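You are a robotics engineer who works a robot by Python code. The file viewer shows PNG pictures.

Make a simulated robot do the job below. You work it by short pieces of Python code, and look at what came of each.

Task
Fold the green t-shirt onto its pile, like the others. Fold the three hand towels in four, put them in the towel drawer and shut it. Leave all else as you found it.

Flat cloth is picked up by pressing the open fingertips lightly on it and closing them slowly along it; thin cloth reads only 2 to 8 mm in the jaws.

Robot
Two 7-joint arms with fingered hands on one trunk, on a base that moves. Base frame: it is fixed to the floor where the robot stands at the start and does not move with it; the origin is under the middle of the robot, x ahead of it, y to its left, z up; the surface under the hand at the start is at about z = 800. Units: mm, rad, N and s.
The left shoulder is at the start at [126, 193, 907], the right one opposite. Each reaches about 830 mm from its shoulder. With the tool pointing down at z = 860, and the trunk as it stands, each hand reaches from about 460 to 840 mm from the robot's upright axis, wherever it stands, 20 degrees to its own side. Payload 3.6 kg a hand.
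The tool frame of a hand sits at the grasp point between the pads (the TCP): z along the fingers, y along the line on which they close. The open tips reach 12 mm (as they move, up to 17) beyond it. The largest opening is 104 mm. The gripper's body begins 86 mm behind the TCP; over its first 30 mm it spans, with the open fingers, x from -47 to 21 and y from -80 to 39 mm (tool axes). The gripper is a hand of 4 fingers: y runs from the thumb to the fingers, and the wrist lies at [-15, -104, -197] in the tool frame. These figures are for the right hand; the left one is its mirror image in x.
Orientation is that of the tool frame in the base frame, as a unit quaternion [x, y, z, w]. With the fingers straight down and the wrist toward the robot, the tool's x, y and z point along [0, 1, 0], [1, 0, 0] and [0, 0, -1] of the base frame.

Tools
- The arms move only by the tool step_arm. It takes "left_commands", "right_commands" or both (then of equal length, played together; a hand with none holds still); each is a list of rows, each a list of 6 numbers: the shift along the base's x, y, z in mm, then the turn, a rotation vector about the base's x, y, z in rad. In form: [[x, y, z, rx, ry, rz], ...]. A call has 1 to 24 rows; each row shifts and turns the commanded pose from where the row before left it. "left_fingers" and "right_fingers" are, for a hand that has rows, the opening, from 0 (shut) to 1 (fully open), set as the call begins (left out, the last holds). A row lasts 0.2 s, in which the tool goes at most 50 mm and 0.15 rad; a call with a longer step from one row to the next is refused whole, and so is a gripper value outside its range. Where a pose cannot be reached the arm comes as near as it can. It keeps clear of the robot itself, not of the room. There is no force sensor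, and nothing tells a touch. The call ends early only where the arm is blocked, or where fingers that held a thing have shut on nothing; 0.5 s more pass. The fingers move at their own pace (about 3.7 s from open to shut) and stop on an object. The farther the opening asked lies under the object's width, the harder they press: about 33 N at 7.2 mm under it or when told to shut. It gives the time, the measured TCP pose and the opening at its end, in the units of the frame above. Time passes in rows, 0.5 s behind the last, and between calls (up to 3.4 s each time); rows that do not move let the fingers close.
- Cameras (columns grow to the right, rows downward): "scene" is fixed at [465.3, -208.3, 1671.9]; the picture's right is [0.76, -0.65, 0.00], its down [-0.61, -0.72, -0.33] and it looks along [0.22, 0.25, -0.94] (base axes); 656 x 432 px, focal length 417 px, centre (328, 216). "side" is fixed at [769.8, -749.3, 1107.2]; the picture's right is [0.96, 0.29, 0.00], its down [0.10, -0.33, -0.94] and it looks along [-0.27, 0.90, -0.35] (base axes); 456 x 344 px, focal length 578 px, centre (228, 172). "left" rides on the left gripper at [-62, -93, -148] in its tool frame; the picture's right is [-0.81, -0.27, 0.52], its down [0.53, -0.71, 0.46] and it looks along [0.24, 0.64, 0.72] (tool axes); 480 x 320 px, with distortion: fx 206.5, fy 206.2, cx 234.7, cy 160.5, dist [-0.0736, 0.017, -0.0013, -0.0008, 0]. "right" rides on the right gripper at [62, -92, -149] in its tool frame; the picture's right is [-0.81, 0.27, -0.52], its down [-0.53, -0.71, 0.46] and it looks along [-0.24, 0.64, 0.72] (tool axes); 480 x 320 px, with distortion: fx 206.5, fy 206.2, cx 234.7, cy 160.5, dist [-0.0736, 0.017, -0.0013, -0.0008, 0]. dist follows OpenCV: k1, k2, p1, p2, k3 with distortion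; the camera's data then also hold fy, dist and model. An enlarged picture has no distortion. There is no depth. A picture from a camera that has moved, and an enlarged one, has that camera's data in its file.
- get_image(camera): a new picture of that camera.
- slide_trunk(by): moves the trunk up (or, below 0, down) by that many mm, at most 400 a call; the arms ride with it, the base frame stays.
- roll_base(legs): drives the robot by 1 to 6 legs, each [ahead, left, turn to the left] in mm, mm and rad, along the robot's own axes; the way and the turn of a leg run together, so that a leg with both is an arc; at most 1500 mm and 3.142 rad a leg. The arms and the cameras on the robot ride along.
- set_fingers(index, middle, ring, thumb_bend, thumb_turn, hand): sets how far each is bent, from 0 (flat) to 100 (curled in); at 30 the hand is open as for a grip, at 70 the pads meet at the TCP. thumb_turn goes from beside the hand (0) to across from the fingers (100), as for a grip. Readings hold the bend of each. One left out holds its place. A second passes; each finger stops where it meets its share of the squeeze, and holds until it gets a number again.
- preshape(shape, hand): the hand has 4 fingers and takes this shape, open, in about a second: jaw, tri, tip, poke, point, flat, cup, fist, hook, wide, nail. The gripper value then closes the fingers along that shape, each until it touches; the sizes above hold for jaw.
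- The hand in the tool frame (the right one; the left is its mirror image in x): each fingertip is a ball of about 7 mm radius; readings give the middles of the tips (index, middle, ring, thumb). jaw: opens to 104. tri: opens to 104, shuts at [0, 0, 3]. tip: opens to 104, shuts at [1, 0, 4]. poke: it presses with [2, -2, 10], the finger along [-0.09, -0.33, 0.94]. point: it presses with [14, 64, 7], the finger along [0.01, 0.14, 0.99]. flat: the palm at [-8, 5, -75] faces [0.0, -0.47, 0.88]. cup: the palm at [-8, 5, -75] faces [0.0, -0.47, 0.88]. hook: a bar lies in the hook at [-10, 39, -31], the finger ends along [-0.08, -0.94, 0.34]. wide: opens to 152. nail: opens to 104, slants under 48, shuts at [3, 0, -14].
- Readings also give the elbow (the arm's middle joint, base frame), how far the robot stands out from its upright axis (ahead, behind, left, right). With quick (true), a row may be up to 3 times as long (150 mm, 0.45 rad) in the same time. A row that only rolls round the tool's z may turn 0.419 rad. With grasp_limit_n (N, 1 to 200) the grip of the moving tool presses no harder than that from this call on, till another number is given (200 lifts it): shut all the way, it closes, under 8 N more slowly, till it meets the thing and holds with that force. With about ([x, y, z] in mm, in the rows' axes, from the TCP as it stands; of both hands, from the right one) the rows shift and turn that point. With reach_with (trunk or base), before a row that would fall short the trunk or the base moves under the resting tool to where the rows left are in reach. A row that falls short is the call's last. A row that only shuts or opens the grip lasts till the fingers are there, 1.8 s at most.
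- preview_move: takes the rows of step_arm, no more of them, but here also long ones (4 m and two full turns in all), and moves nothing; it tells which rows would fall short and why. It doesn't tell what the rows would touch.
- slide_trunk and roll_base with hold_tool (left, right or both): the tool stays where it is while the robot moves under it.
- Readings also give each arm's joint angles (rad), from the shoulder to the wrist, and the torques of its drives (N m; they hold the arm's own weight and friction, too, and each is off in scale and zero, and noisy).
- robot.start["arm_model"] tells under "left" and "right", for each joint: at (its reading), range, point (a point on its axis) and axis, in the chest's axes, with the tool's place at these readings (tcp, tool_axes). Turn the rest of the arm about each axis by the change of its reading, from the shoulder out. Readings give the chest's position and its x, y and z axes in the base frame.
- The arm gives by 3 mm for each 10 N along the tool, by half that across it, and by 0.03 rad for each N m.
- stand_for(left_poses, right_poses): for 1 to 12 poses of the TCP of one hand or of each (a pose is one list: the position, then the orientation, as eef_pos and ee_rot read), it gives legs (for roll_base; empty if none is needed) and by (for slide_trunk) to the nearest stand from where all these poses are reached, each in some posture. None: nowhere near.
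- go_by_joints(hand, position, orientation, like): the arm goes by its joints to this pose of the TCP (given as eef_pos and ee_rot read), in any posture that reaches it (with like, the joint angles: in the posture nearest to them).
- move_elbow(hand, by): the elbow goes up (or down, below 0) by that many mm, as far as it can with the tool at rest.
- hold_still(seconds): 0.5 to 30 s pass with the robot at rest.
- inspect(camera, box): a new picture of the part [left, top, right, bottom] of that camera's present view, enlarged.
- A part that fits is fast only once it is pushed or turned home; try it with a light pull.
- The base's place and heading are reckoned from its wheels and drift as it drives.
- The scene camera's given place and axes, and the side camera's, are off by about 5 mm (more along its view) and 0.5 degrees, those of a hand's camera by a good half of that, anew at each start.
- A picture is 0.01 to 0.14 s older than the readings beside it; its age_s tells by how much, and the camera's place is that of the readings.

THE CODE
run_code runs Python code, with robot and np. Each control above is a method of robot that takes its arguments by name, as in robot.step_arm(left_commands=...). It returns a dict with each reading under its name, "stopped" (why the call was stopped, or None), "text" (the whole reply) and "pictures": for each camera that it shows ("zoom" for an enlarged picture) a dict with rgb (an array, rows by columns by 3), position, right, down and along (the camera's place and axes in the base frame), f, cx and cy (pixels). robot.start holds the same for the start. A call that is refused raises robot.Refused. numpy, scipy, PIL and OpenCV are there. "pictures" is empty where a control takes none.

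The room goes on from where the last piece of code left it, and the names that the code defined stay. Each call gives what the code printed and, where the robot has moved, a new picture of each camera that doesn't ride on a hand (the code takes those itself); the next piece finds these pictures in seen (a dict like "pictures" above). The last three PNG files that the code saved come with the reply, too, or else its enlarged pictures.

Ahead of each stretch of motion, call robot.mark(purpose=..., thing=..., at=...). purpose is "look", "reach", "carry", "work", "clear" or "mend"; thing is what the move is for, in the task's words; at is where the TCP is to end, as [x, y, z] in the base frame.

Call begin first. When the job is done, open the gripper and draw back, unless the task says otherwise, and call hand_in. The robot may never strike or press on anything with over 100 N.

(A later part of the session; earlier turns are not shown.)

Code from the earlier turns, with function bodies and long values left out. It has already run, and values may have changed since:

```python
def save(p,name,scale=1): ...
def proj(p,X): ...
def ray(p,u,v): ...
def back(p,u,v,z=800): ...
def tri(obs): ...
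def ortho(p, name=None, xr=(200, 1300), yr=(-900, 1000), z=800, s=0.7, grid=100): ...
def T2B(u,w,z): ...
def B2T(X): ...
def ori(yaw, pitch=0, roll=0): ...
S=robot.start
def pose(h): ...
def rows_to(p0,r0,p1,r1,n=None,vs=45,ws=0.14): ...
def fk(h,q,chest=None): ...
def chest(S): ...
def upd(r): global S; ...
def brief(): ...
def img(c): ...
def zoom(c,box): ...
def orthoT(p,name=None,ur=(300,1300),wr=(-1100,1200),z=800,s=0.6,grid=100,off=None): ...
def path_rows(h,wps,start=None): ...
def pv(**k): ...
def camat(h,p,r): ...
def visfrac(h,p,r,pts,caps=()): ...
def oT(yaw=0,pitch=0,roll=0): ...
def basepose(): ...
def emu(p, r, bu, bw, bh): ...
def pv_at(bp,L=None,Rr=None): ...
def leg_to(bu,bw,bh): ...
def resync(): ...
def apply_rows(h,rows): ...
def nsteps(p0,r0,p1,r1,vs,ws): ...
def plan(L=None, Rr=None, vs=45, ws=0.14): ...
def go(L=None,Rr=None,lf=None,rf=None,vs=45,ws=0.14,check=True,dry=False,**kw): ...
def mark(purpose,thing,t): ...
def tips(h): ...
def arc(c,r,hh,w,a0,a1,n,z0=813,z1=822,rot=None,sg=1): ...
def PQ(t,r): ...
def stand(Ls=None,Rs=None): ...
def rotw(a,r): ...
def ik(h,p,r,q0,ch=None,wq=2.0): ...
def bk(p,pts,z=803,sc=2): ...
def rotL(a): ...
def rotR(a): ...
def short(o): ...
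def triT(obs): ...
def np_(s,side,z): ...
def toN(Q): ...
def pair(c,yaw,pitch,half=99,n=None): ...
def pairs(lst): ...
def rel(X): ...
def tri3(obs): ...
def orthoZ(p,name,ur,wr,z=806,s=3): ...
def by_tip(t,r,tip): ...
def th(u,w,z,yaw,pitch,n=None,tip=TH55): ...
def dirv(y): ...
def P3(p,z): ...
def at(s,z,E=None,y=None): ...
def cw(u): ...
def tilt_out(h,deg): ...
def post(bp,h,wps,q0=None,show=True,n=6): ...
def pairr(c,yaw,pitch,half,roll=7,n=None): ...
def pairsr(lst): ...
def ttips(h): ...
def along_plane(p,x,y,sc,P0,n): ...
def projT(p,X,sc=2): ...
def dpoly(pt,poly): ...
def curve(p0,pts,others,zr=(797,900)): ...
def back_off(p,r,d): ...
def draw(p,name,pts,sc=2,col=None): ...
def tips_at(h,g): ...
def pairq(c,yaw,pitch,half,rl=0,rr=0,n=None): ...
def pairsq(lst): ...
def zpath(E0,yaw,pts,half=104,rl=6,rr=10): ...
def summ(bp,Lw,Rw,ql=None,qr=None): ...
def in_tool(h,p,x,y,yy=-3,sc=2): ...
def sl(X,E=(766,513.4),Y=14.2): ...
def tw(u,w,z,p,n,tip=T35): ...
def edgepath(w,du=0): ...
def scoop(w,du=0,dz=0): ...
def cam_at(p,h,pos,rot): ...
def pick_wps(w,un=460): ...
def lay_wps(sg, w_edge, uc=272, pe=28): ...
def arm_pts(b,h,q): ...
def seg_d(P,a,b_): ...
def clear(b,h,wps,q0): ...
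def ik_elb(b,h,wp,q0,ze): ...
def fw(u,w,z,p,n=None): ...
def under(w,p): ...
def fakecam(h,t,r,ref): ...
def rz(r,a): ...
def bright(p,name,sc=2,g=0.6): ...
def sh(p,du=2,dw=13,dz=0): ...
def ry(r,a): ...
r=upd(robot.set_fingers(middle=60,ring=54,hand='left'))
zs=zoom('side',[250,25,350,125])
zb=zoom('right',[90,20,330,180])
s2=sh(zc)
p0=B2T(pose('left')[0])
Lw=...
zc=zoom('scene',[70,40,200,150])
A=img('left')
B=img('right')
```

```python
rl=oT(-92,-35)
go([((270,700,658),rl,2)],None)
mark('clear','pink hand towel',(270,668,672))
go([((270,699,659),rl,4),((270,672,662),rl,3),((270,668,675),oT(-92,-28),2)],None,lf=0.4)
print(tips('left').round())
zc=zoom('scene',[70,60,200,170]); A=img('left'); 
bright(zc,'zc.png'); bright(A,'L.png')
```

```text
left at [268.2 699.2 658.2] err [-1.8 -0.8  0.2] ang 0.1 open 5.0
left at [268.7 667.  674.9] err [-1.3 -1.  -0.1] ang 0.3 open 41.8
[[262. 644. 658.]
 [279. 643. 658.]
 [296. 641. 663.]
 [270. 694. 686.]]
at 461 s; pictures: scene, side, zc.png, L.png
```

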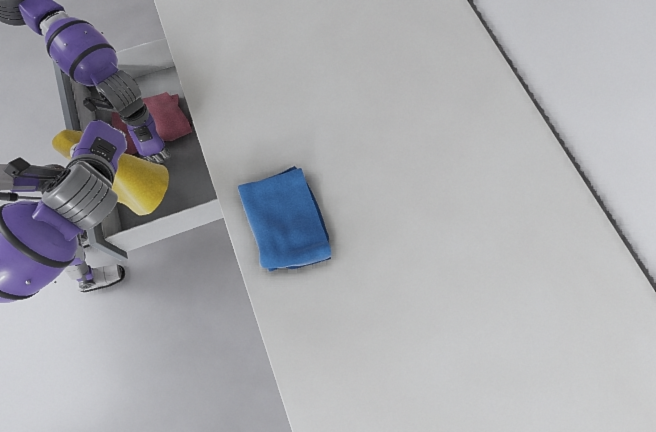

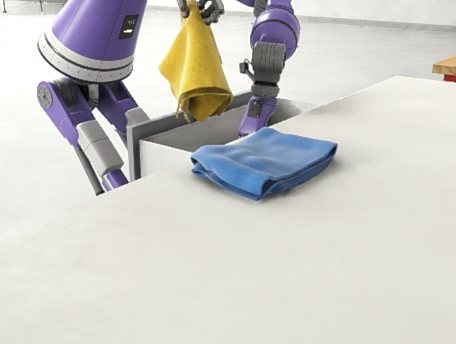

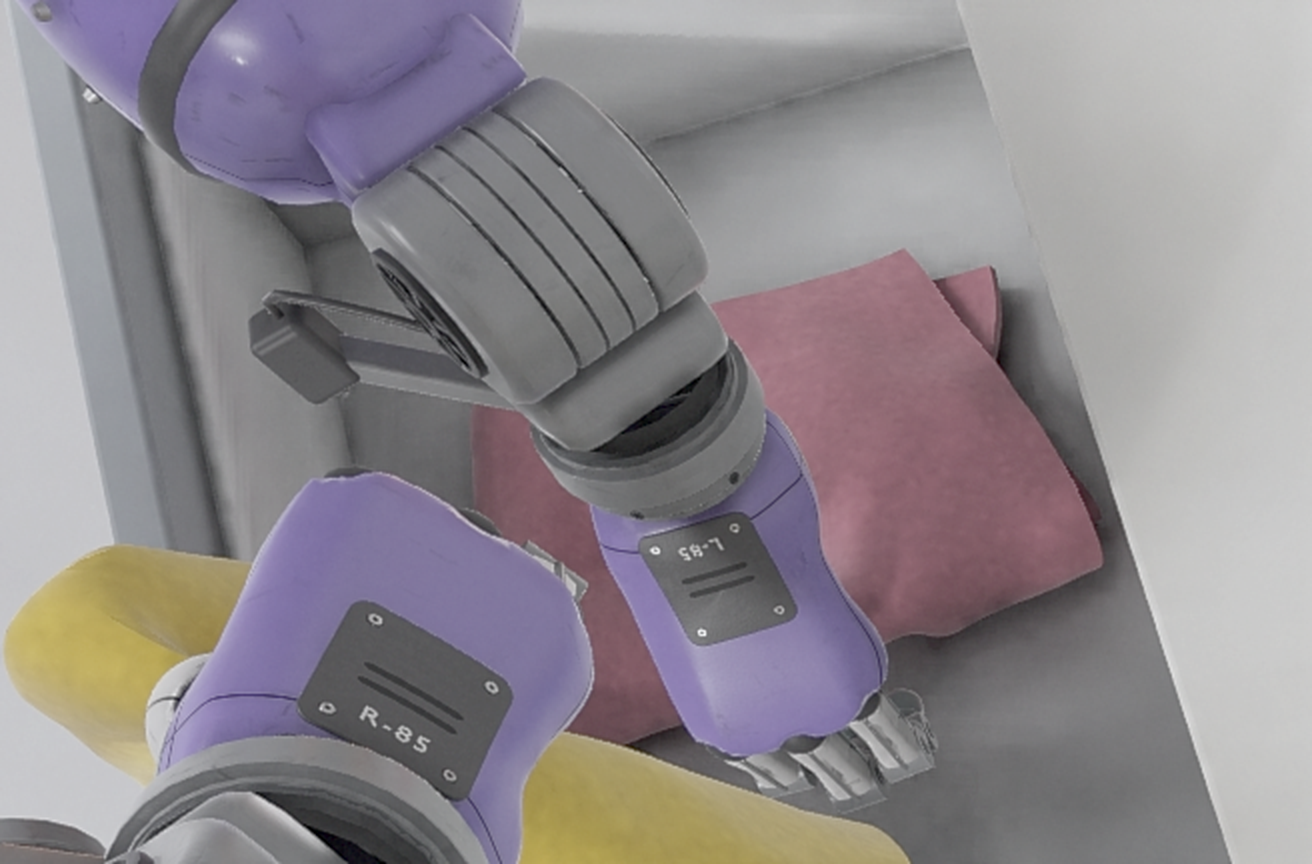

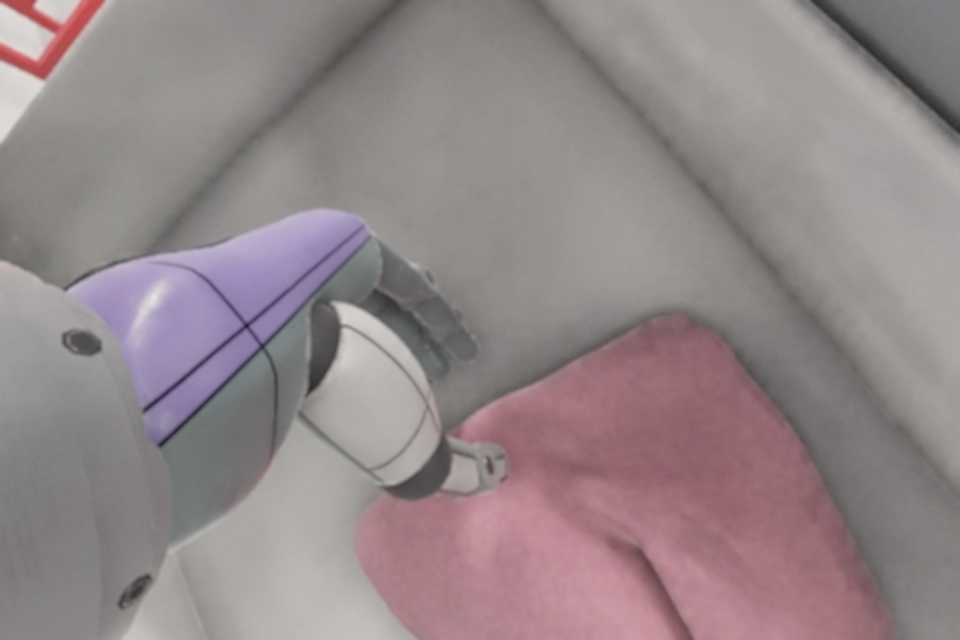

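```python
s2=sh(zc)
print('scene',bk(s2,[(905,250),(993,267),(1100,560),(945,635),(640,745),(475,410),(715,302)],z=645))
print('hand',bk(A,[(680,315),(735,350),(810,460),(890,620),(560,372),(460,425),(358,540),(400,620),(685,635)],z=642))
print('floor corners',bk(s2,[(303,243),(968,45),(660,138)],z=629), bk(A,[(540,0),(760,245),(960,460),(400,0),(180,220)],z=629))
```

```text
scene [[342.5 840.5 645. ]
 [371.1 821.4 645. ]
 [375.8 686.1 645. ]
 [316.5 676.5 645. ]
 [206.  672.5 645. ]
 [179.5 829.6 645. ]
 [271.5 843.7 645. ]]
hand [[172.5 684.4 642. ]
 [162.7 710.2 642. ]
 [165.1 764.6 642. ]
 [177.1 831.  642. ]
 [233.4 676.5 642. ]
 [293.2 671.9 642. ]
 [384.5 696.8 642. ]
 [383.7 745.8 642. ]
 [251.3 806.2 642. ]]
floor corners [[128.5 939.6 629. ]
 [385.4 937.5 629. ]
 [264.8 937.9 629. ]] [[122.  491.4 629. ]
 [122.  677.6 629. ]
 [115.3 796.8 629. ]
 [184.5 416.5 629. ]
 [421.  417.1 629. ]]
at 461 s; pictures: none, as the robot has not moved
```

```python
MID=(11,28,4)
rl=oT(-90,-18)
Lw=[by_tip((279,700,690),oT(-91,-23),MID)+(2,),by_tip((280,772,688),rl,MID)+(2,)]
mark('reach','pink hand towel',Lw[-1][0])
go(Lw,None)
print(tips('left').round())
zc=zoom('scene',[70,60,200,170]); A=img('left'); za=zoom('left',[150,120,450,320])
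bright(zc,'zc.png'); bright(za,'L.png')
```

```text
left at [267.3 797.2 701.2] err [-1.7 -0.2  0.7] ang 0.3 open 41.8
[[262. 772. 688.]
 [278. 772. 689.]
 [295. 771. 693.]
 [267. 826. 707.]]
at 462 s; pictures: scene, side, zc.png, L.png
```

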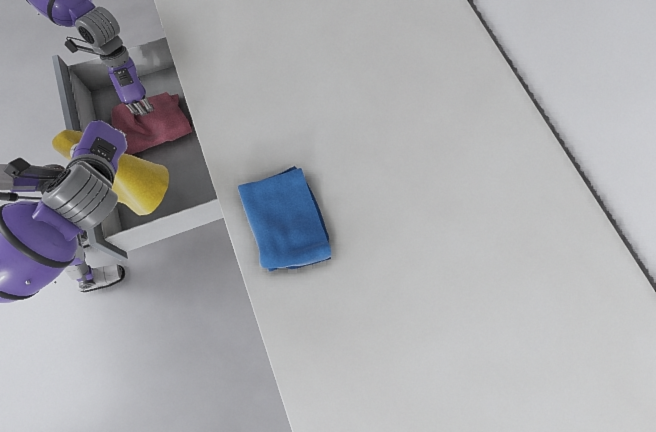

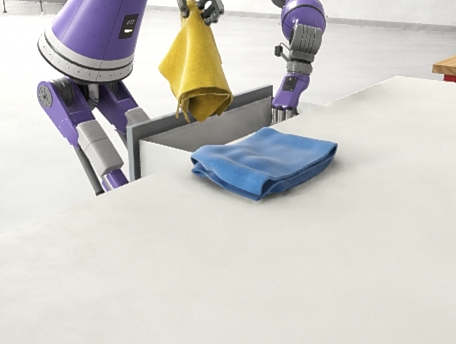

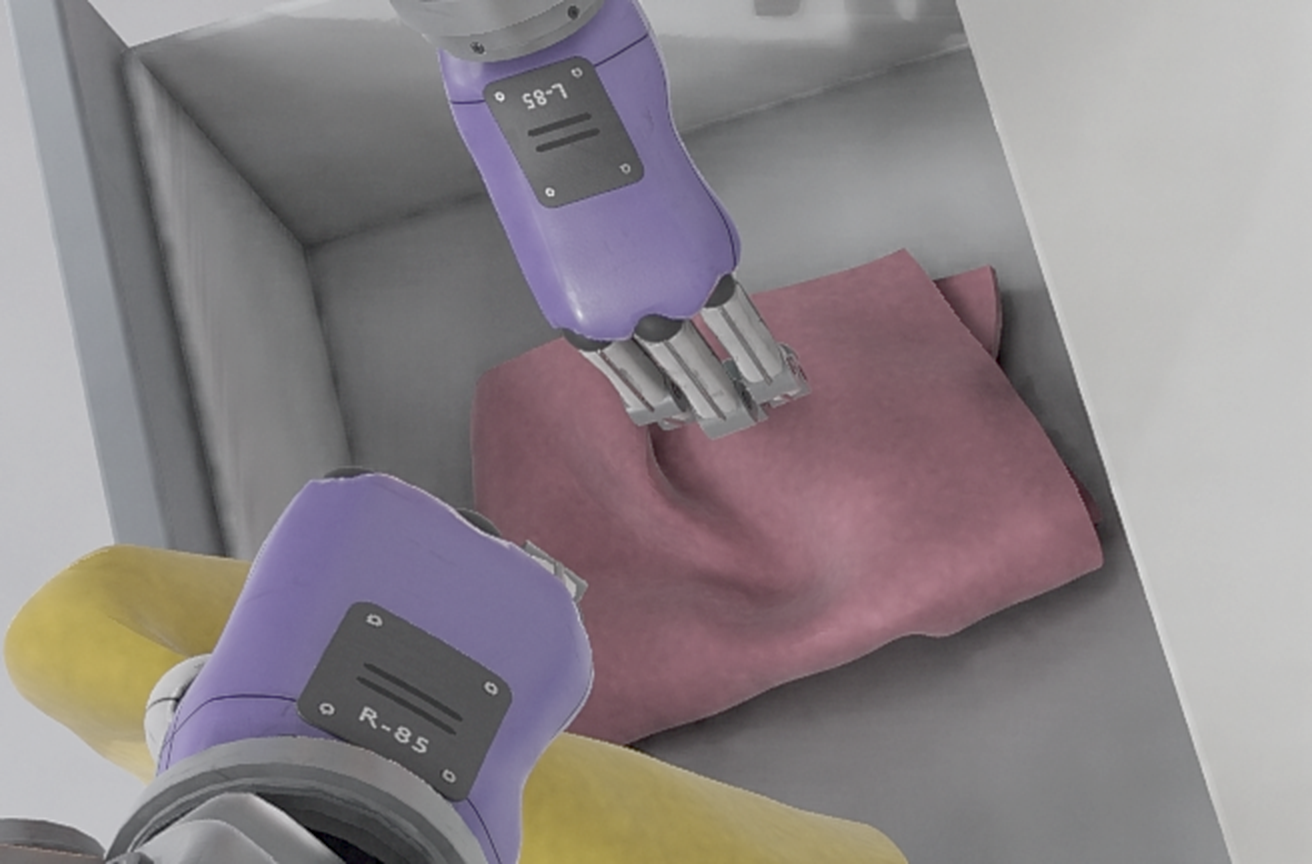

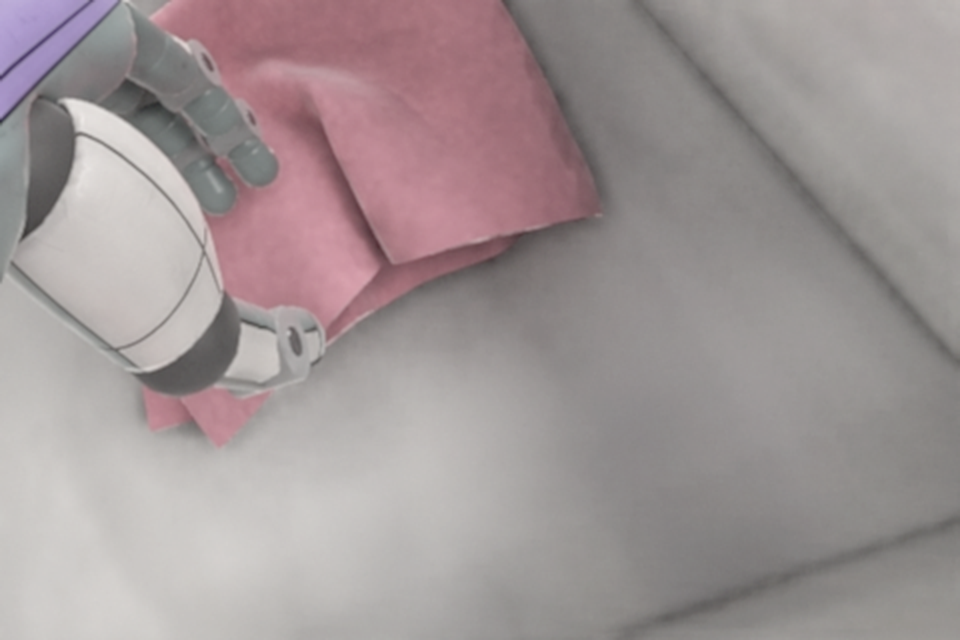

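```python
s2=sh(zc)
print(triT([(s2,905,250),(za,220,445)]),triT([(s2,993,267),(za,150,430)]),triT([(s2,477,378),(za,600,213)]))
Lw=[by_tip((298,795,662),rl,MID)+(2,),by_tip((301,796,650.5),rl,MID)+(2,),by_tip((335,792,650.5),rl,MID)+(5,)]
print(clear(basepose(),'left',Lw,None)[0])
mark('work','pink hand towel',Lw[-1][0])
go(Lw,None)
print(tips('left').round())
zc=zoom('scene',[70,60,200,170]); A=img('left'); za=zoom('left',[150,120,450,320])
bright(zc,'zc.png'); bright(za,'L.png')
```

```text
(array([342.2, 840.7, 644.4]), array([0.4, 0.4])) (array([370.8, 823.4, 642.6]), array([0., 0.])) (array([184.4, 831.4, 658.1]), array([2.7, 2.7]))
['68tab7', '61tab7', '30tab7']
left at [321.6 816.4 664.7] err [-2.4 -1.   1.7] ang 0.4 open 43.0
[[315. 792. 653.]
 [333. 791. 652.]
 [350. 789. 656.]
 [322. 845. 671.]]
at 464 s; pictures: scene, side, zc.png, L.png
```

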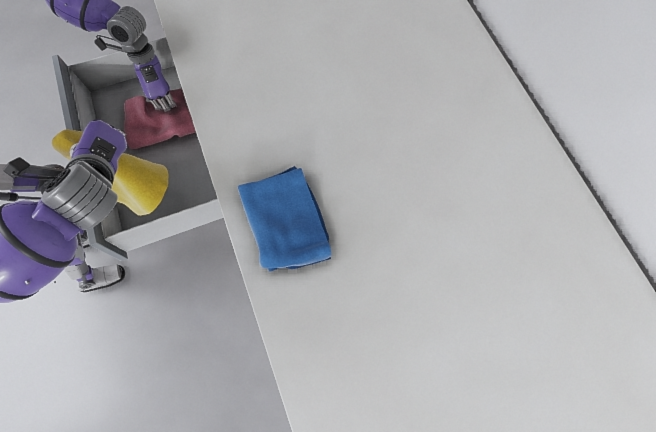

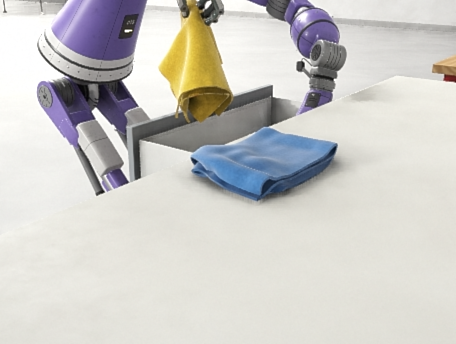

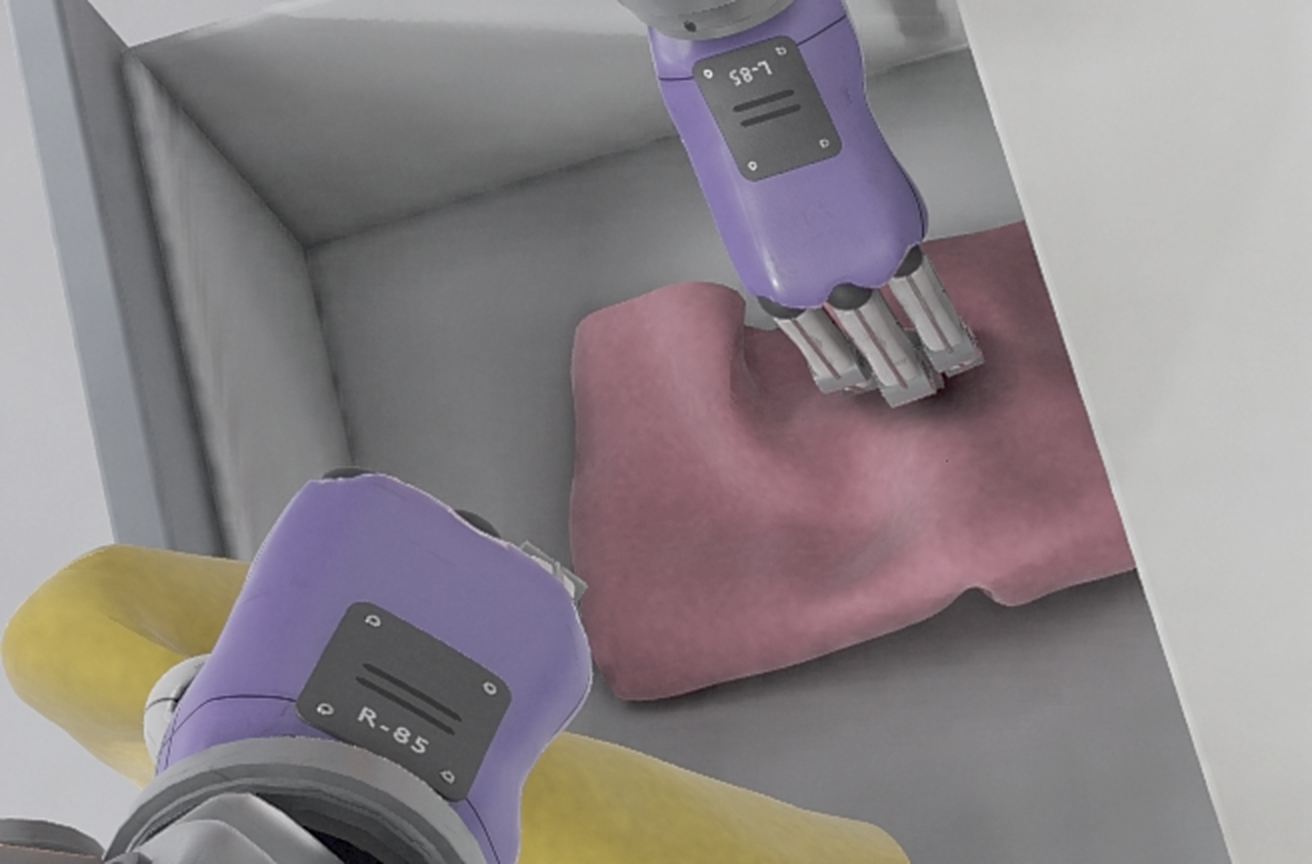

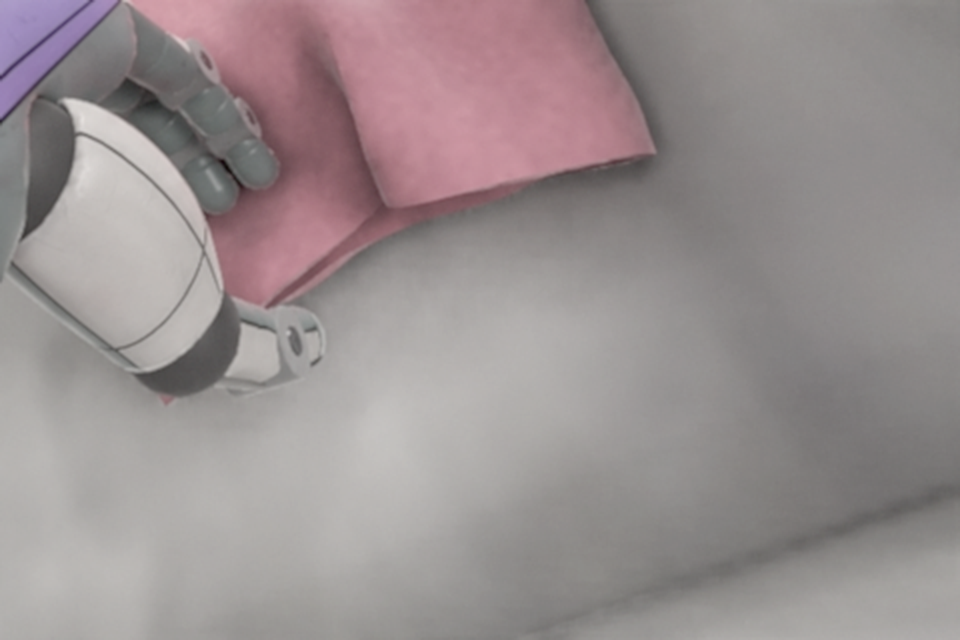

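```python
s2=sh(zc)
print(bk(s2,[(578,322),(1022,222),(620,698),(1135,568),(572,520)],z=645)); print(bk(za,[(655,152),(400,232),(165,402)],z=643))
Lw=[by_tip((322,840,651),oT(-90,-21),MID)+(3,),by_tip((300,892,651),oT(-90,-25),MID)+(4,)]
print([np.round(w[0]) for w in Lw],clear(basepose(),'left',Lw,None)[0])
for t in [(0,-28,3),(0,-55,-50),(0,-68,-60),(0,-80,-86),(0,-80,-116)]: print(t,np.round(np.array(Lw[-1][0])+B2T(Lw[-1][1].apply(t))))
```

```text
[[222.5 853.4 645. ]
 [386.2 836.9 645. ]
 [203.5 693.4 645. ]
 [386.6 678.4 645. ]
 [202.8 771.  645. ]]
[[217.7 844.2 643. ]
 [289.  829.2 643. ]
 [388.8 840.  643. ]]
[array([311., 865., 665.]), array([289., 916., 666.])] ['42tab7', '0lw11']
(0, -28, 3) [289. 942. 676.]
(0, -55, -50) [289. 944. 735.]
(0, -68, -60) [289. 952. 750.]
(0, -80, -86) [289. 952. 778.]
(0, -80, -116) [289. 939. 805.]
at 464 s; pictures: none, as the robot has not moved
```

```python
r30=oT(-90,-28)
Lw=[by_tip((320,832,651.5),oT(-90,-23),MID)+(3,),by_tip((303,874,652),r30,MID)+(4,)]
for t in [(0,-28,3),(0,-55,-50),(0,-68,-60),(0,-80,-86)]: print(t,np.round(np.array(Lw[-1][0])+B2T(Lw[-1][1].apply(t))))
mark('carry','pink hand towel',Lw[-1][0])
go(Lw,None)
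Lw=[by_tip((300,866,700),r30,MID)+(2,),((285,860,760),oT(-90,-20),2)]
mark('clear','pink hand towel',Lw[-1][0])
go(Lw,None)
zc=zoom('scene',[70,40,200,150]); A=img('left'); za=zoom('left',[120,100,450,320])
bright(zc,'zc.png'); bright(za,'L.png')
```

```text
(0, -28, 3) [292. 923. 679.]
(0, -55, -50) [292. 922. 739.]
(0, -68, -60) [292. 929. 754.]
(0, -80, -86) [292. 927. 782.]
left at [291.  894.9 670.3] err [-1.  -2.   1.6] ang 0.8 open 42.0
left at [283.  860.1 759.8] err [-2.   0.1 -0.2] ang 0.3 open 42.0
at 468 s; pictures: scene, side, zc.png, L.png
```

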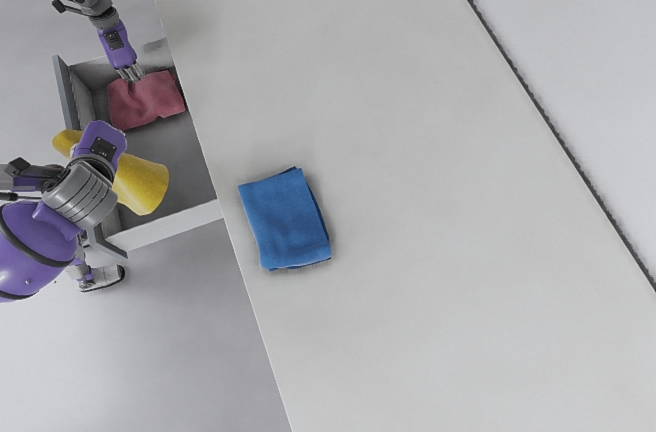

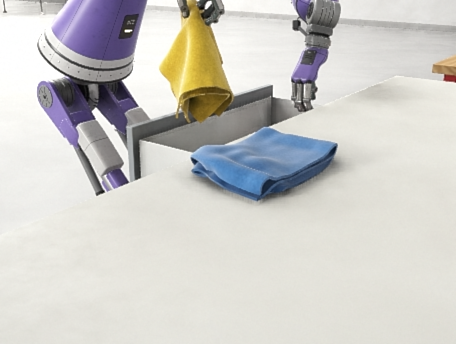

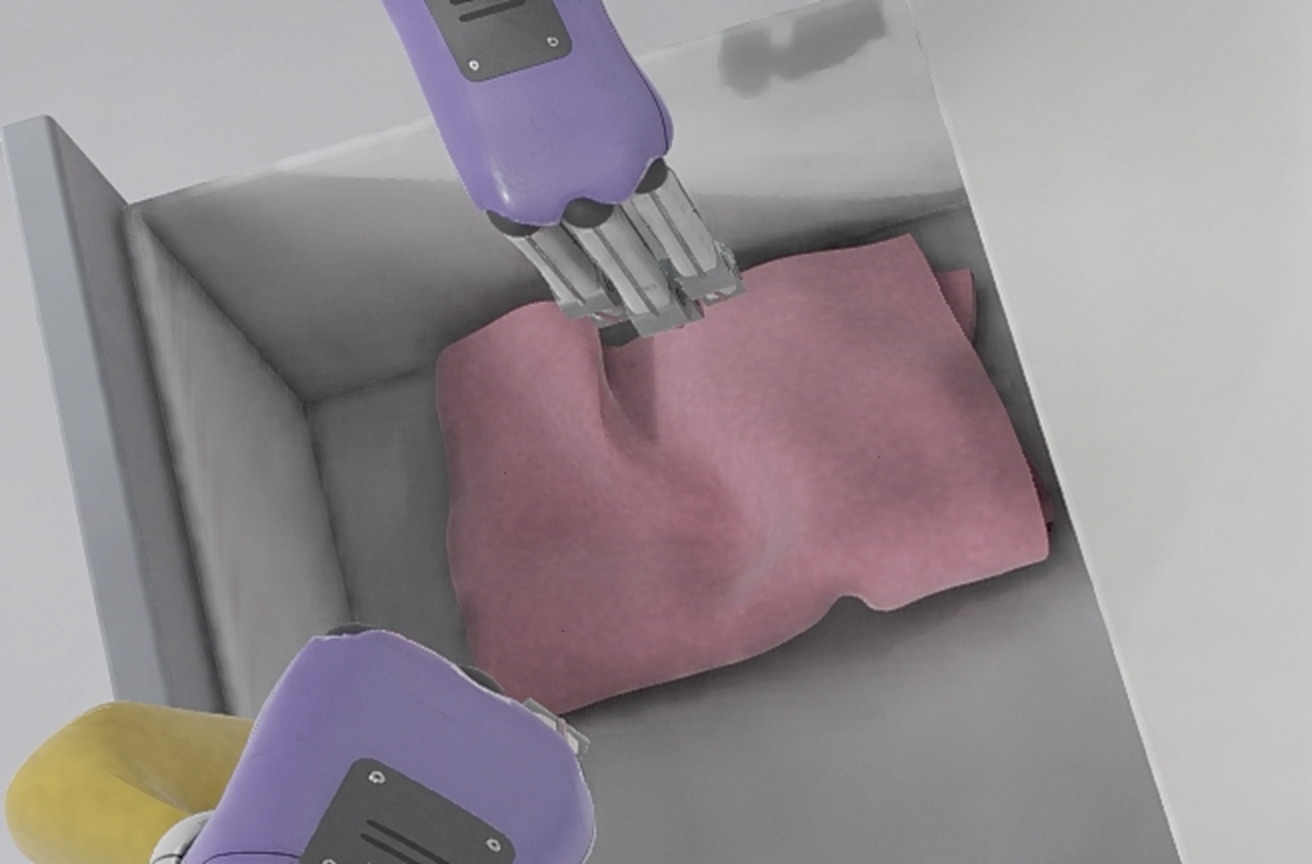

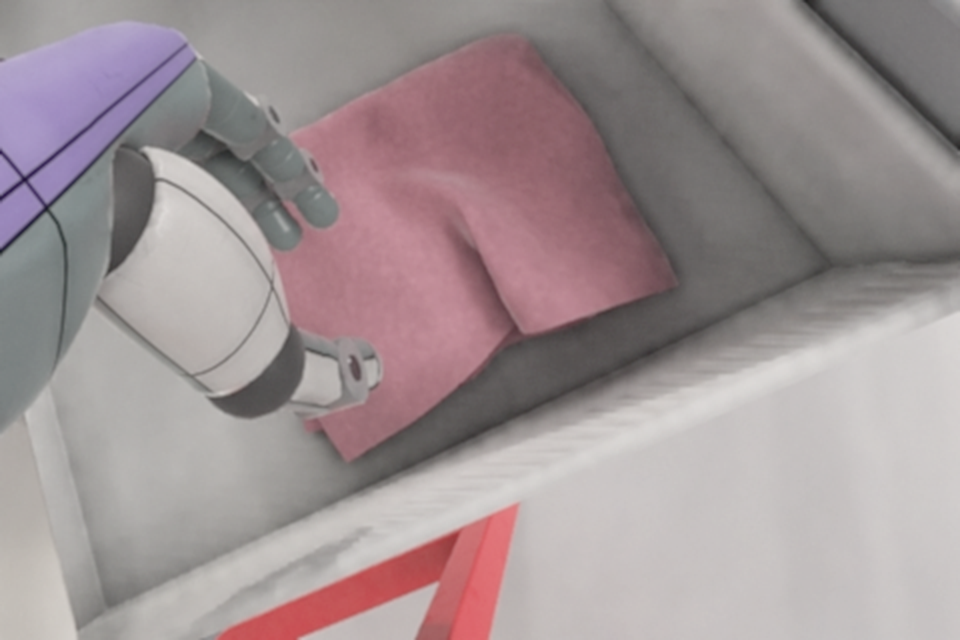

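```python
b=basepose()
print(bk(sh(zc),[(440,355),(910,235),(972,270),(1048,555),(565,712)],z=645))
def rl_(yaw,p,a): return ry(oT(yaw,p),-a)   # left hand, ring side lowered by a
print(B2T(rl_(-90,0,30).apply([1,0,0])).round(2))
for w in (620,680,740):
  for psi in (90,105):
    o,qr=post(b,'right',[((200,w,1020),ry(oT(psi,0),20))],show=False)
    o2,ql=post(b,'left',[((330,w+100,900),rl_(psi-180,5,10)),((300,w,880),rl_(psi-180,5,25))],show=False)
    print(w,psi,'R',np.round(o[-1],2),np.round(qr,2),'L',np.round(o2[-1],2),np.round(ql,2))
print('lay at right wall')
for pl in (10,0,-10):
    Rw=[((178,450,800),oT(90,-15)),((178,570,658),oT(90,-30))]; Lw=[((328,450,800),oT(-90,pl-5)),((328,570,658),oT(-90,pl))]
    a,qr=post(b,'right',Rw); c,ql=post(b,'left',Lw); print(clear(b,'right',Rw,None)[0],clear(b,'left',Lw,None)[0])
```

```text
[[185.9 926.2 645. ]
 [363.  915.7 645. ]
 [381.  891.5 645. ]
 [375.7 758.8 645. ]
 [197.5 757.6 645. ]]
[ 0.87  0.   -0.5 ]
620 90 R [0.00000e+00 5.10000e-01 1.10787e+03] [ 2.08  0.78 -1.21  1.72  2.19 -1.5  -0.42] L [1.00000e-02 5.20000e-01 1.05834e+03] [ 1.95  0.12 -1.44  0.85  2.19 -1.37 -0.83]
620 105 R [0.00000e+00 3.40000e-01 1.10741e+03] [ 2.08  0.66 -1.21  1.6   2.24 -1.67 -0.63] L [0.00000e+00 7.00000e-01 1.05307e+03] [ 1.93  0.29 -1.45  1.17  2.1  -1.1  -0.51]
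680 90 R [0.00000e+00 5.90000e-01 1.11229e+03] [ 2.1   0.63 -1.25  1.69  2.15 -1.42 -0.33] L [0.00000e+00 6.10000e-01 1.05898e+03] [ 1.95  0.29 -1.45  0.97  2.22 -1.4  -0.86]
680 105 R [0.00000e+00 4.20000e-01 1.11154e+03] [ 2.1   0.52 -1.24  1.55  2.21 -1.59 -0.56] L [0.00000e+00 7.10000e-01 1.05581e+03] [ 1.93  0.45 -1.45  1.25  2.15 -1.13 -0.58]
740 90 R [1.00000e-02 6.50000e-01 1.11824e+03] [ 2.13  0.47 -1.28  1.63  2.11 -1.35 -0.27] L [0.00000e+00 5.60000e-01 1.06122e+03] [ 1.95  0.42 -1.46  1.03  2.25 -1.45 -0.92]
740 105 R [1.0000e-02 4.8000e-01 1.1171e+03] [ 2.12  0.36 -1.27  1.47  2.18 -1.53 -0.52] L [0.00000e+00 6.60000e-01 1.05921e+03] [ 1.93  0.58 -1.46  1.28  2.2  -1.19 -0.67]
lay at right wall
   r [178 450 800] res 0.0 q [ 1.7   1.26 -1.39  2.03  1.65 -1.17 -0.87] marg 0.48 elbz 1064
   r [178 570 658] res 0.0 q [ 1.55  0.7  -1.6   1.82  1.08 -1.2  -0.38] marg 0.69 elbz 969
   l [328 450 800] res 0.2 q [ 1.85 -0.39 -1.42  0.39  1.85 -0.97 -1.04] marg 0.01 elbz 1037
   l [328 570 658] res 0.0 q [ 1.56 -0.07 -1.34  0.54  1.92 -0.87 -1.4 ] marg 0.33 elbz 947
['102panel11', '45panel8'] ['79tab11', '15tab6']
   r [178 450 800] res 0.0 q [ 1.7   1.26 -1.39  2.03  1.65 -1.17 -0.87] marg 0.48 elbz 1064
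   r [178 570 658] res 0.0 q [ 1.55  0.7  -1.6   1.82  1.08 -1.2  -0.38] marg 0.69 elbz 969
   l [328 450 800] res 12.9 q [ 1.91 -0.4  -1.57  0.46  1.81 -0.98 -0.85] marg 0.00 elbz 1050
   l [328 570 658] res 5.4 q [ 1.64 -0.14 -1.53  0.51  1.88 -0.87 -1.22] marg 0.26 elbz 967
['102panel11', '45panel8'] ['83tab11', '19tab7']
   r [178 450 800] res 0.0 q [ 1.7   1.26 -1.39  2.03  1.65 -1.17 -0.87] marg 0.48 elbz 1064
   r [178 570 658] res 0.0 q [ 1.55  0.7  -1.6   1.82  1.08 -1.2  -0.38] marg 0.69 elbz 969
   l [328 450 800] res 29.6 q [ 1.93 -0.4  -1.57  0.55  1.64 -1.04 -0.69] marg 0.00 elbz 1054
   l [328 570 658] res 20.6 q [ 1.67 -0.35 -1.52  0.2   1.75 -0.97 -1.22] marg 0.05 elbz 985
['102panel11', '45panel8'] ['83tab10', '22tab7']
at 468 s; pictures: none, as the robot has not moved
```

```python
Rw=[((225,560,1008),ry(oT(72,0),32)),((205,660,1005),ry(oT(95,0),22))]
Lw=[((300,865,860),rl_(-88,-8,5)),((330,840,935),rl_(-85,5,15))]
post(basepose(),'left',Lw); post(basepose(),'right',Rw)
mark('reach','yellow hand towel',Lw[-1][0])
go(Lw,Rw,lf=1.0,vs=32,ws=0.11)
print(ttips('right'))
zc=zoom('scene',[40,50,190,170]); A=img('left'); B=img('right'); zs=zoom('side',[195,0,325,125])
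bright(zc,'zc.png',2,0.8); bright(A,'L.png',2,0.8); save(zs,'zs.png',2)
```

```text
l [300 865 860] res 0.0 q [ 2.02  0.8  -1.54  1.48  1.95 -1.26 -0.91] marg 0.75 elbz 1085
   l [330 840 935] res 0.0 q [ 2.05  0.66 -1.42  1.13  2.22 -1.46 -0.97] marg 0.55 elbz 1094
   r [ 225  560 1008] res 0.0 q [ 2.01  0.93 -1.22  1.6   2.27 -1.49 -0.33] marg 0.51 elbz 1095
   r [ 205  660 1005] res 0.0 q [ 2.06  0.63 -1.24  1.62  2.18 -1.51 -0.46] marg 0.50 elbz 1101
left at [328.1 839.2 935.6] err [-1.9 -0.8  0.6] ang 0.3 open 95.5
right at [ 203.6  659.9 1005.1] err [-1.4 -0.1  0.1] ang 0.1 open 4.5
[[  4.8   3.7   1. ]
 [-10.9  11.2   5.6]
 [-28.3  25.9   0. ]
 [  0.9 -14.    4.1]]
at 470 s; pictures: scene, side, zc.png, L.png, zs.png
```

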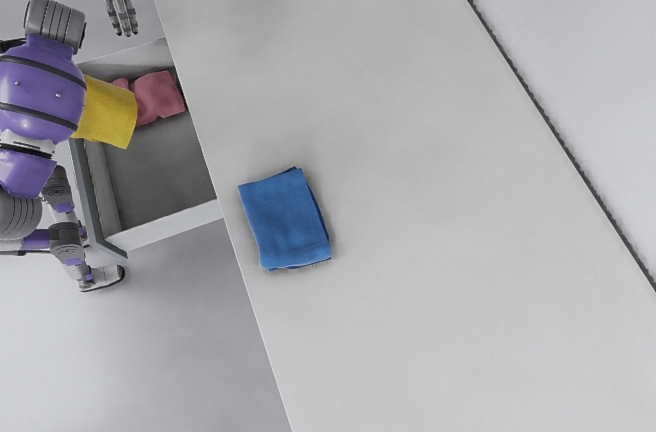

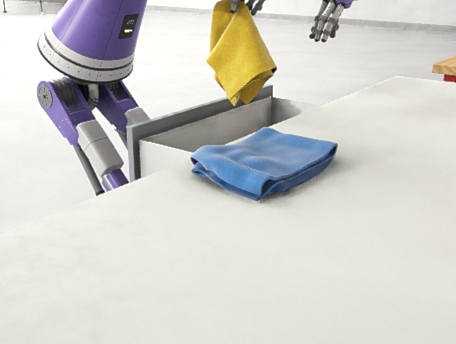

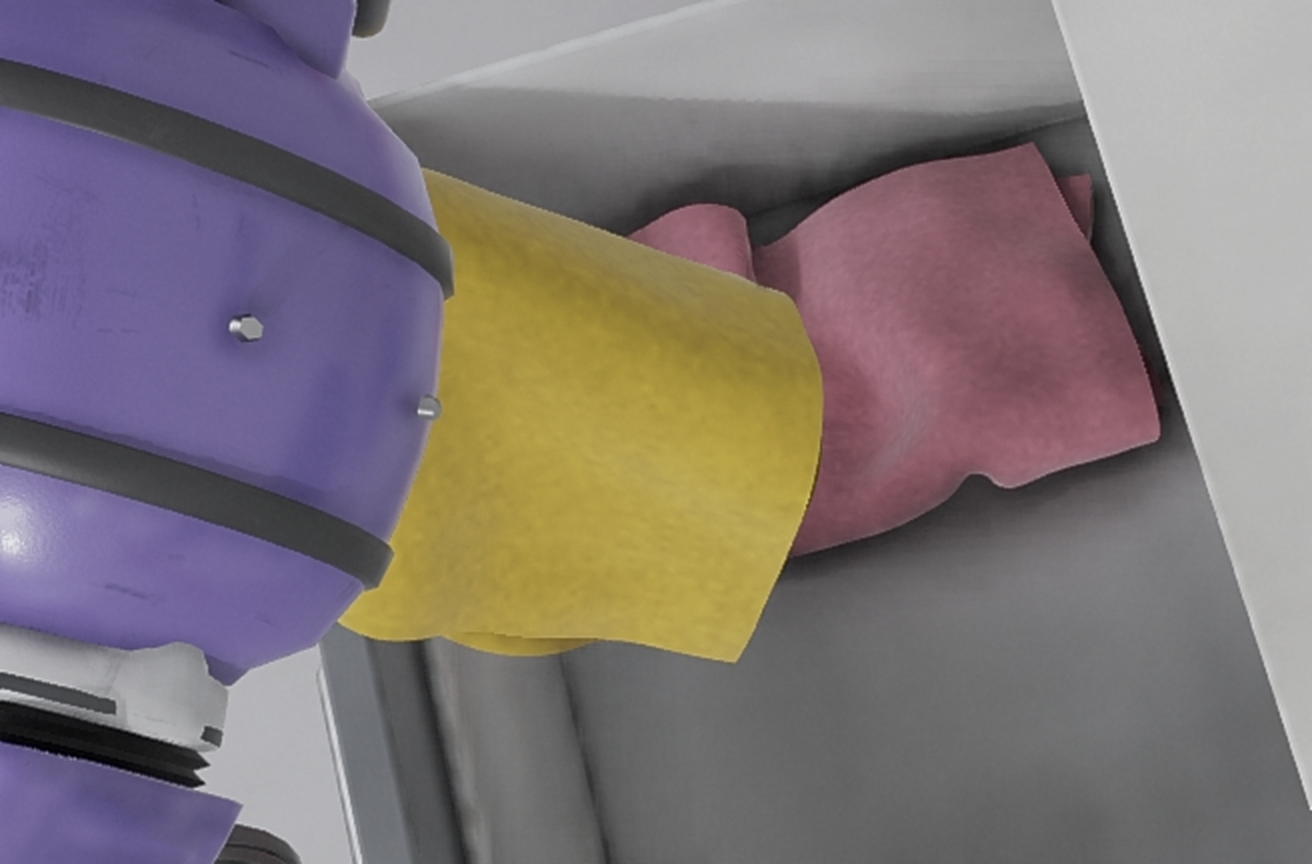

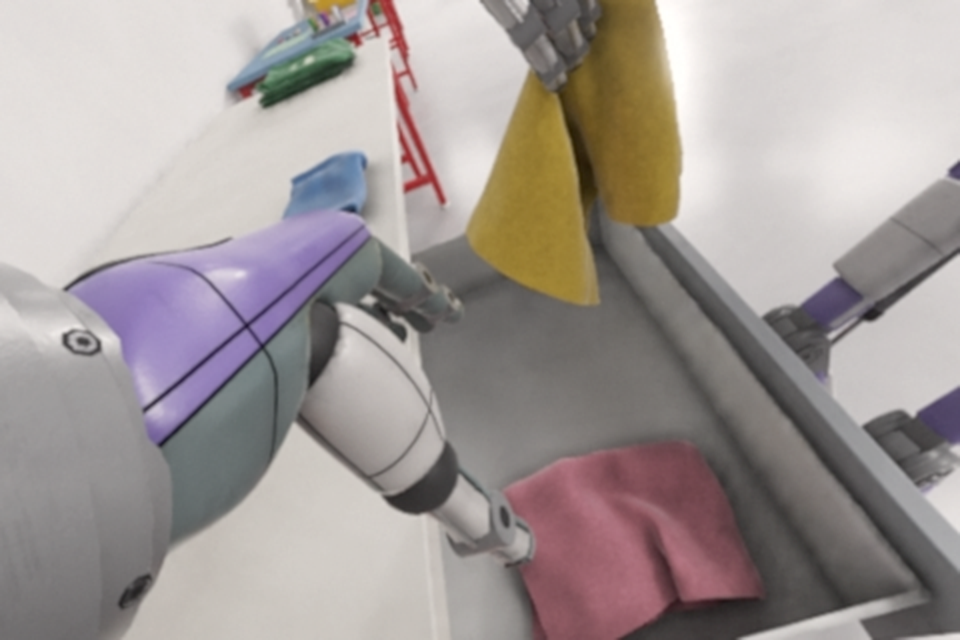

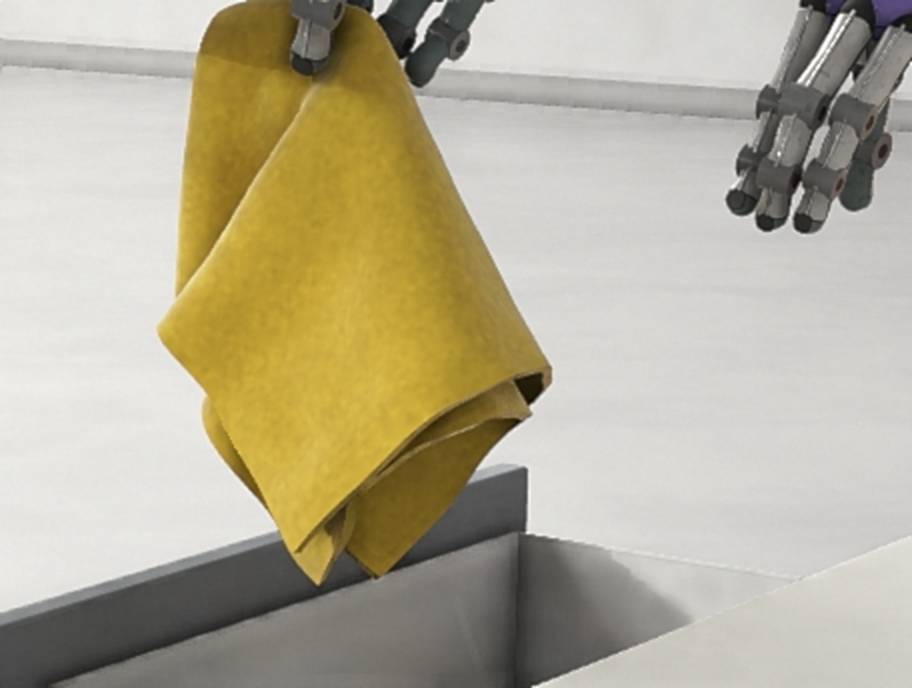

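```python
tl=tips('left'); tr=tips('right')
obs=np.array([(741,200),(772,217),(811,219),(858,195),(310,58),(422,70)],float)
pr=projT(zs,np.r_[tl,tr[[3,2]]]); print((obs-pr).round())
print((np.array([(0,0)])+projT(sh(zc),tr)).round())
za=zoom('left',[200,0,360,170]); bright(za,'za.png',2,0.7)
zs3=zoom('side',[225,55,285,112]); bright(zs3,'zs3.png',2,0.7)
zc3=zoom('scene',[75,65,150,160]); bright(zc3,'zc3.png',2,0.8)
```

```text
[[-28.  10.]
 [-26.  12.]
 [-27.  10.]
 [-23.  11.]
 [-35.  15.]
 [-31.  13.]]
[[172. 156.]
 [236. 143.]
 [291.  83.]
 [207. 213.]]
at 474 s; pictures: za.png, zs3.png, zc3.png
```

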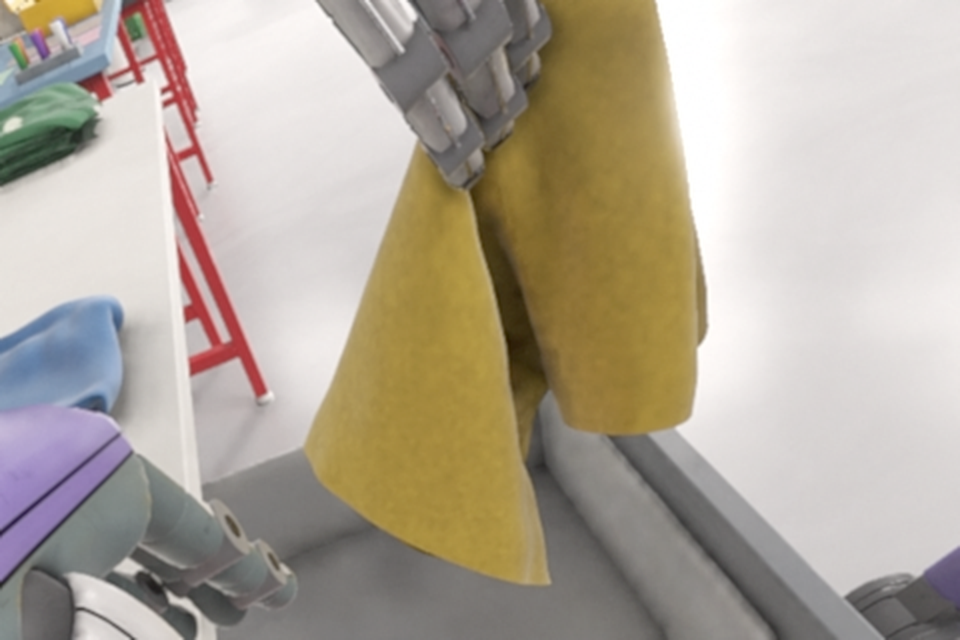

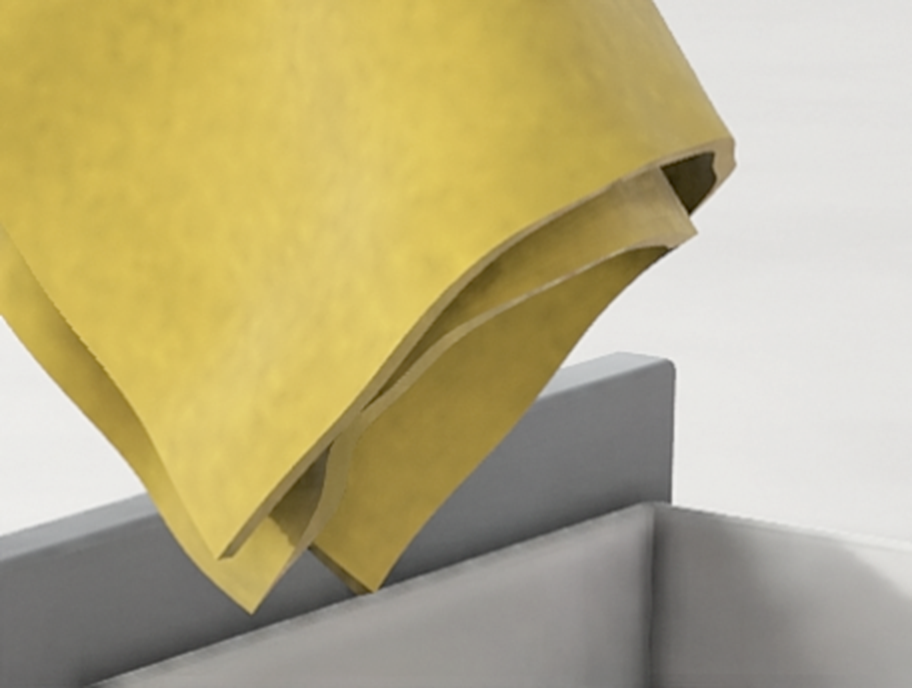

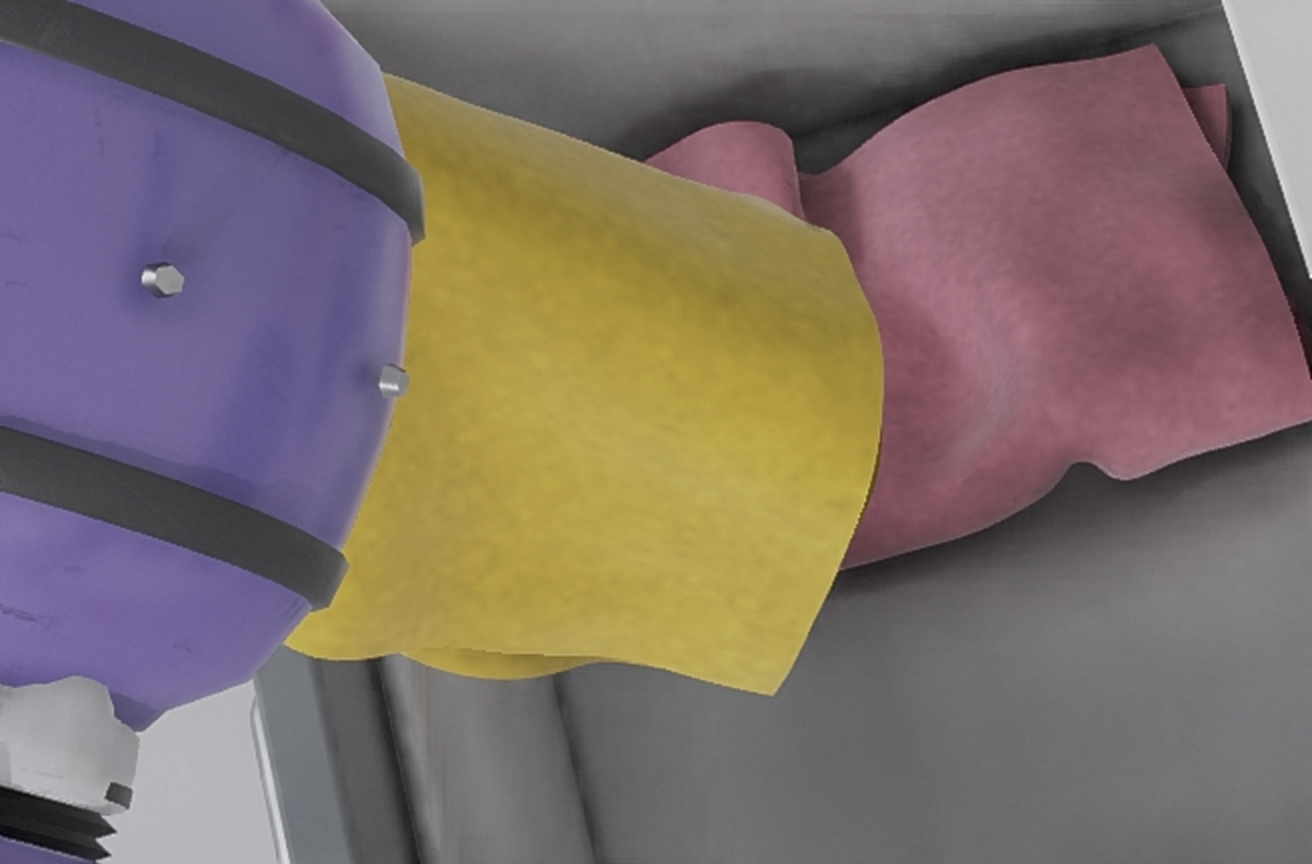

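```python
dep=(T2B(230,660,850)-np.array(zs['position']))@np.array(zs['along']); k=dep/(2*zs['f'])
SOFF=np.array(zs['right'])*31*k-np.array(zs['down'])*12.5*k; print(SOFF,B2T(SOFF))
def sside(p): q=dict(p); q['position']=np.array(p['position'],float)+SOFF; return q
s3=sside(zs3); c3=sh(zc3)
def dense(e,n=300):
    e=np.array(e,float); return np.array([np.interp(np.linspace(0,len(e)-1,n),range(len(e)),e[:,k]) for k in (0,1)]).T
def match(p1,e1,p2,e2):
    d=dense(e2); out=[]
    for a in e1:
        X,res=min((triT([(p1,*a),(p2,*c)]) for c in d),key=lambda t:t[1][0]); out.append(X); print(a,X,res[0])
    return np.array(out)
print('c1',triT([(s3,224,557),(c3,773,694)]),'c4',triT([(s3,368,594),(za,549,584)]))
print('thumb side')
P1=match(s3,[(224,557),(280,490),(360,400),(430,320),(490,258),(560,215),(620,183),(680,155),(720,143),(735,150)],c3,[(773,694),(805,630),(840,560),(868,495),(880,430),(883,360),(872,310),(852,265),(835,235),(815,225)])
print('finger side')
P2=match(za,[(549,584),(490,573),(440,556),(400,540),(360,516),(330,492),(312,468),(305,448)],s3,[(368,594),(420,525),(490,445),(560,365),(620,295),(670,240),(700,205),(728,175),(736,155),(725,143),(680,155),(620,183)])
for P in (P1,P2): print(np.r_[0,np.cumsum(np.linalg.norm(np.diff(P,axis=0),axis=1))].round())
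```

```text
[11.99268394  5.56104996  4.94853953] [9.46460658 9.2288118  4.94853953]
c1 (array([243.8, 600.4, 808.7]), array([2.5, 2.5])) c4 (array([216.8, 684.7, 780.2]), array([0.7, 0.7]))
thumb side
(224, 557) [243.8 600.4 808.7] 2.5
(280, 490) [254.8 598.6 822.7] 0.1
(360, 400) [271.7 599.7 841.5] 0.0
(430, 320) [286.2 600.9 857.8] 0.1
(490, 258) [297.4 603.3 870. ] 0.0
(560, 215) [305.6 613.5 877.2] 0.1
(620, 183) [311.  624.7 881.9] 0.0
(680, 155) [313.9 640.3 885. ] 0.1
(720, 143) [312.2 656.9 884.6] 0.0
(735, 150) [310.6 664.8 882. ] 0.0
finger side
(549, 584) [220.4 695.2 792. ] 0.0
(490, 573) [252.6 717.7 839.3] 0.0
(440, 556) [271.9 718.3 860.8] 0.0
(400, 540) [284.6 706.7 867.7] 1.0
(360, 516) [297.  686.7 871.8] 1.3
(330, 492) [307.  668.4 875.8] 0.4
(312, 468) [312.8 632.2 866.2] 0.0
(305, 448) [314.9 578.1 843. ] 0.0
[  0.  18.  43.  65.  82.  97. 110. 126. 143. 151.]
[  0.  61.  90. 109. 133. 154. 192. 251.]
at 474 s; pictures: none, as the robot has not moved
```

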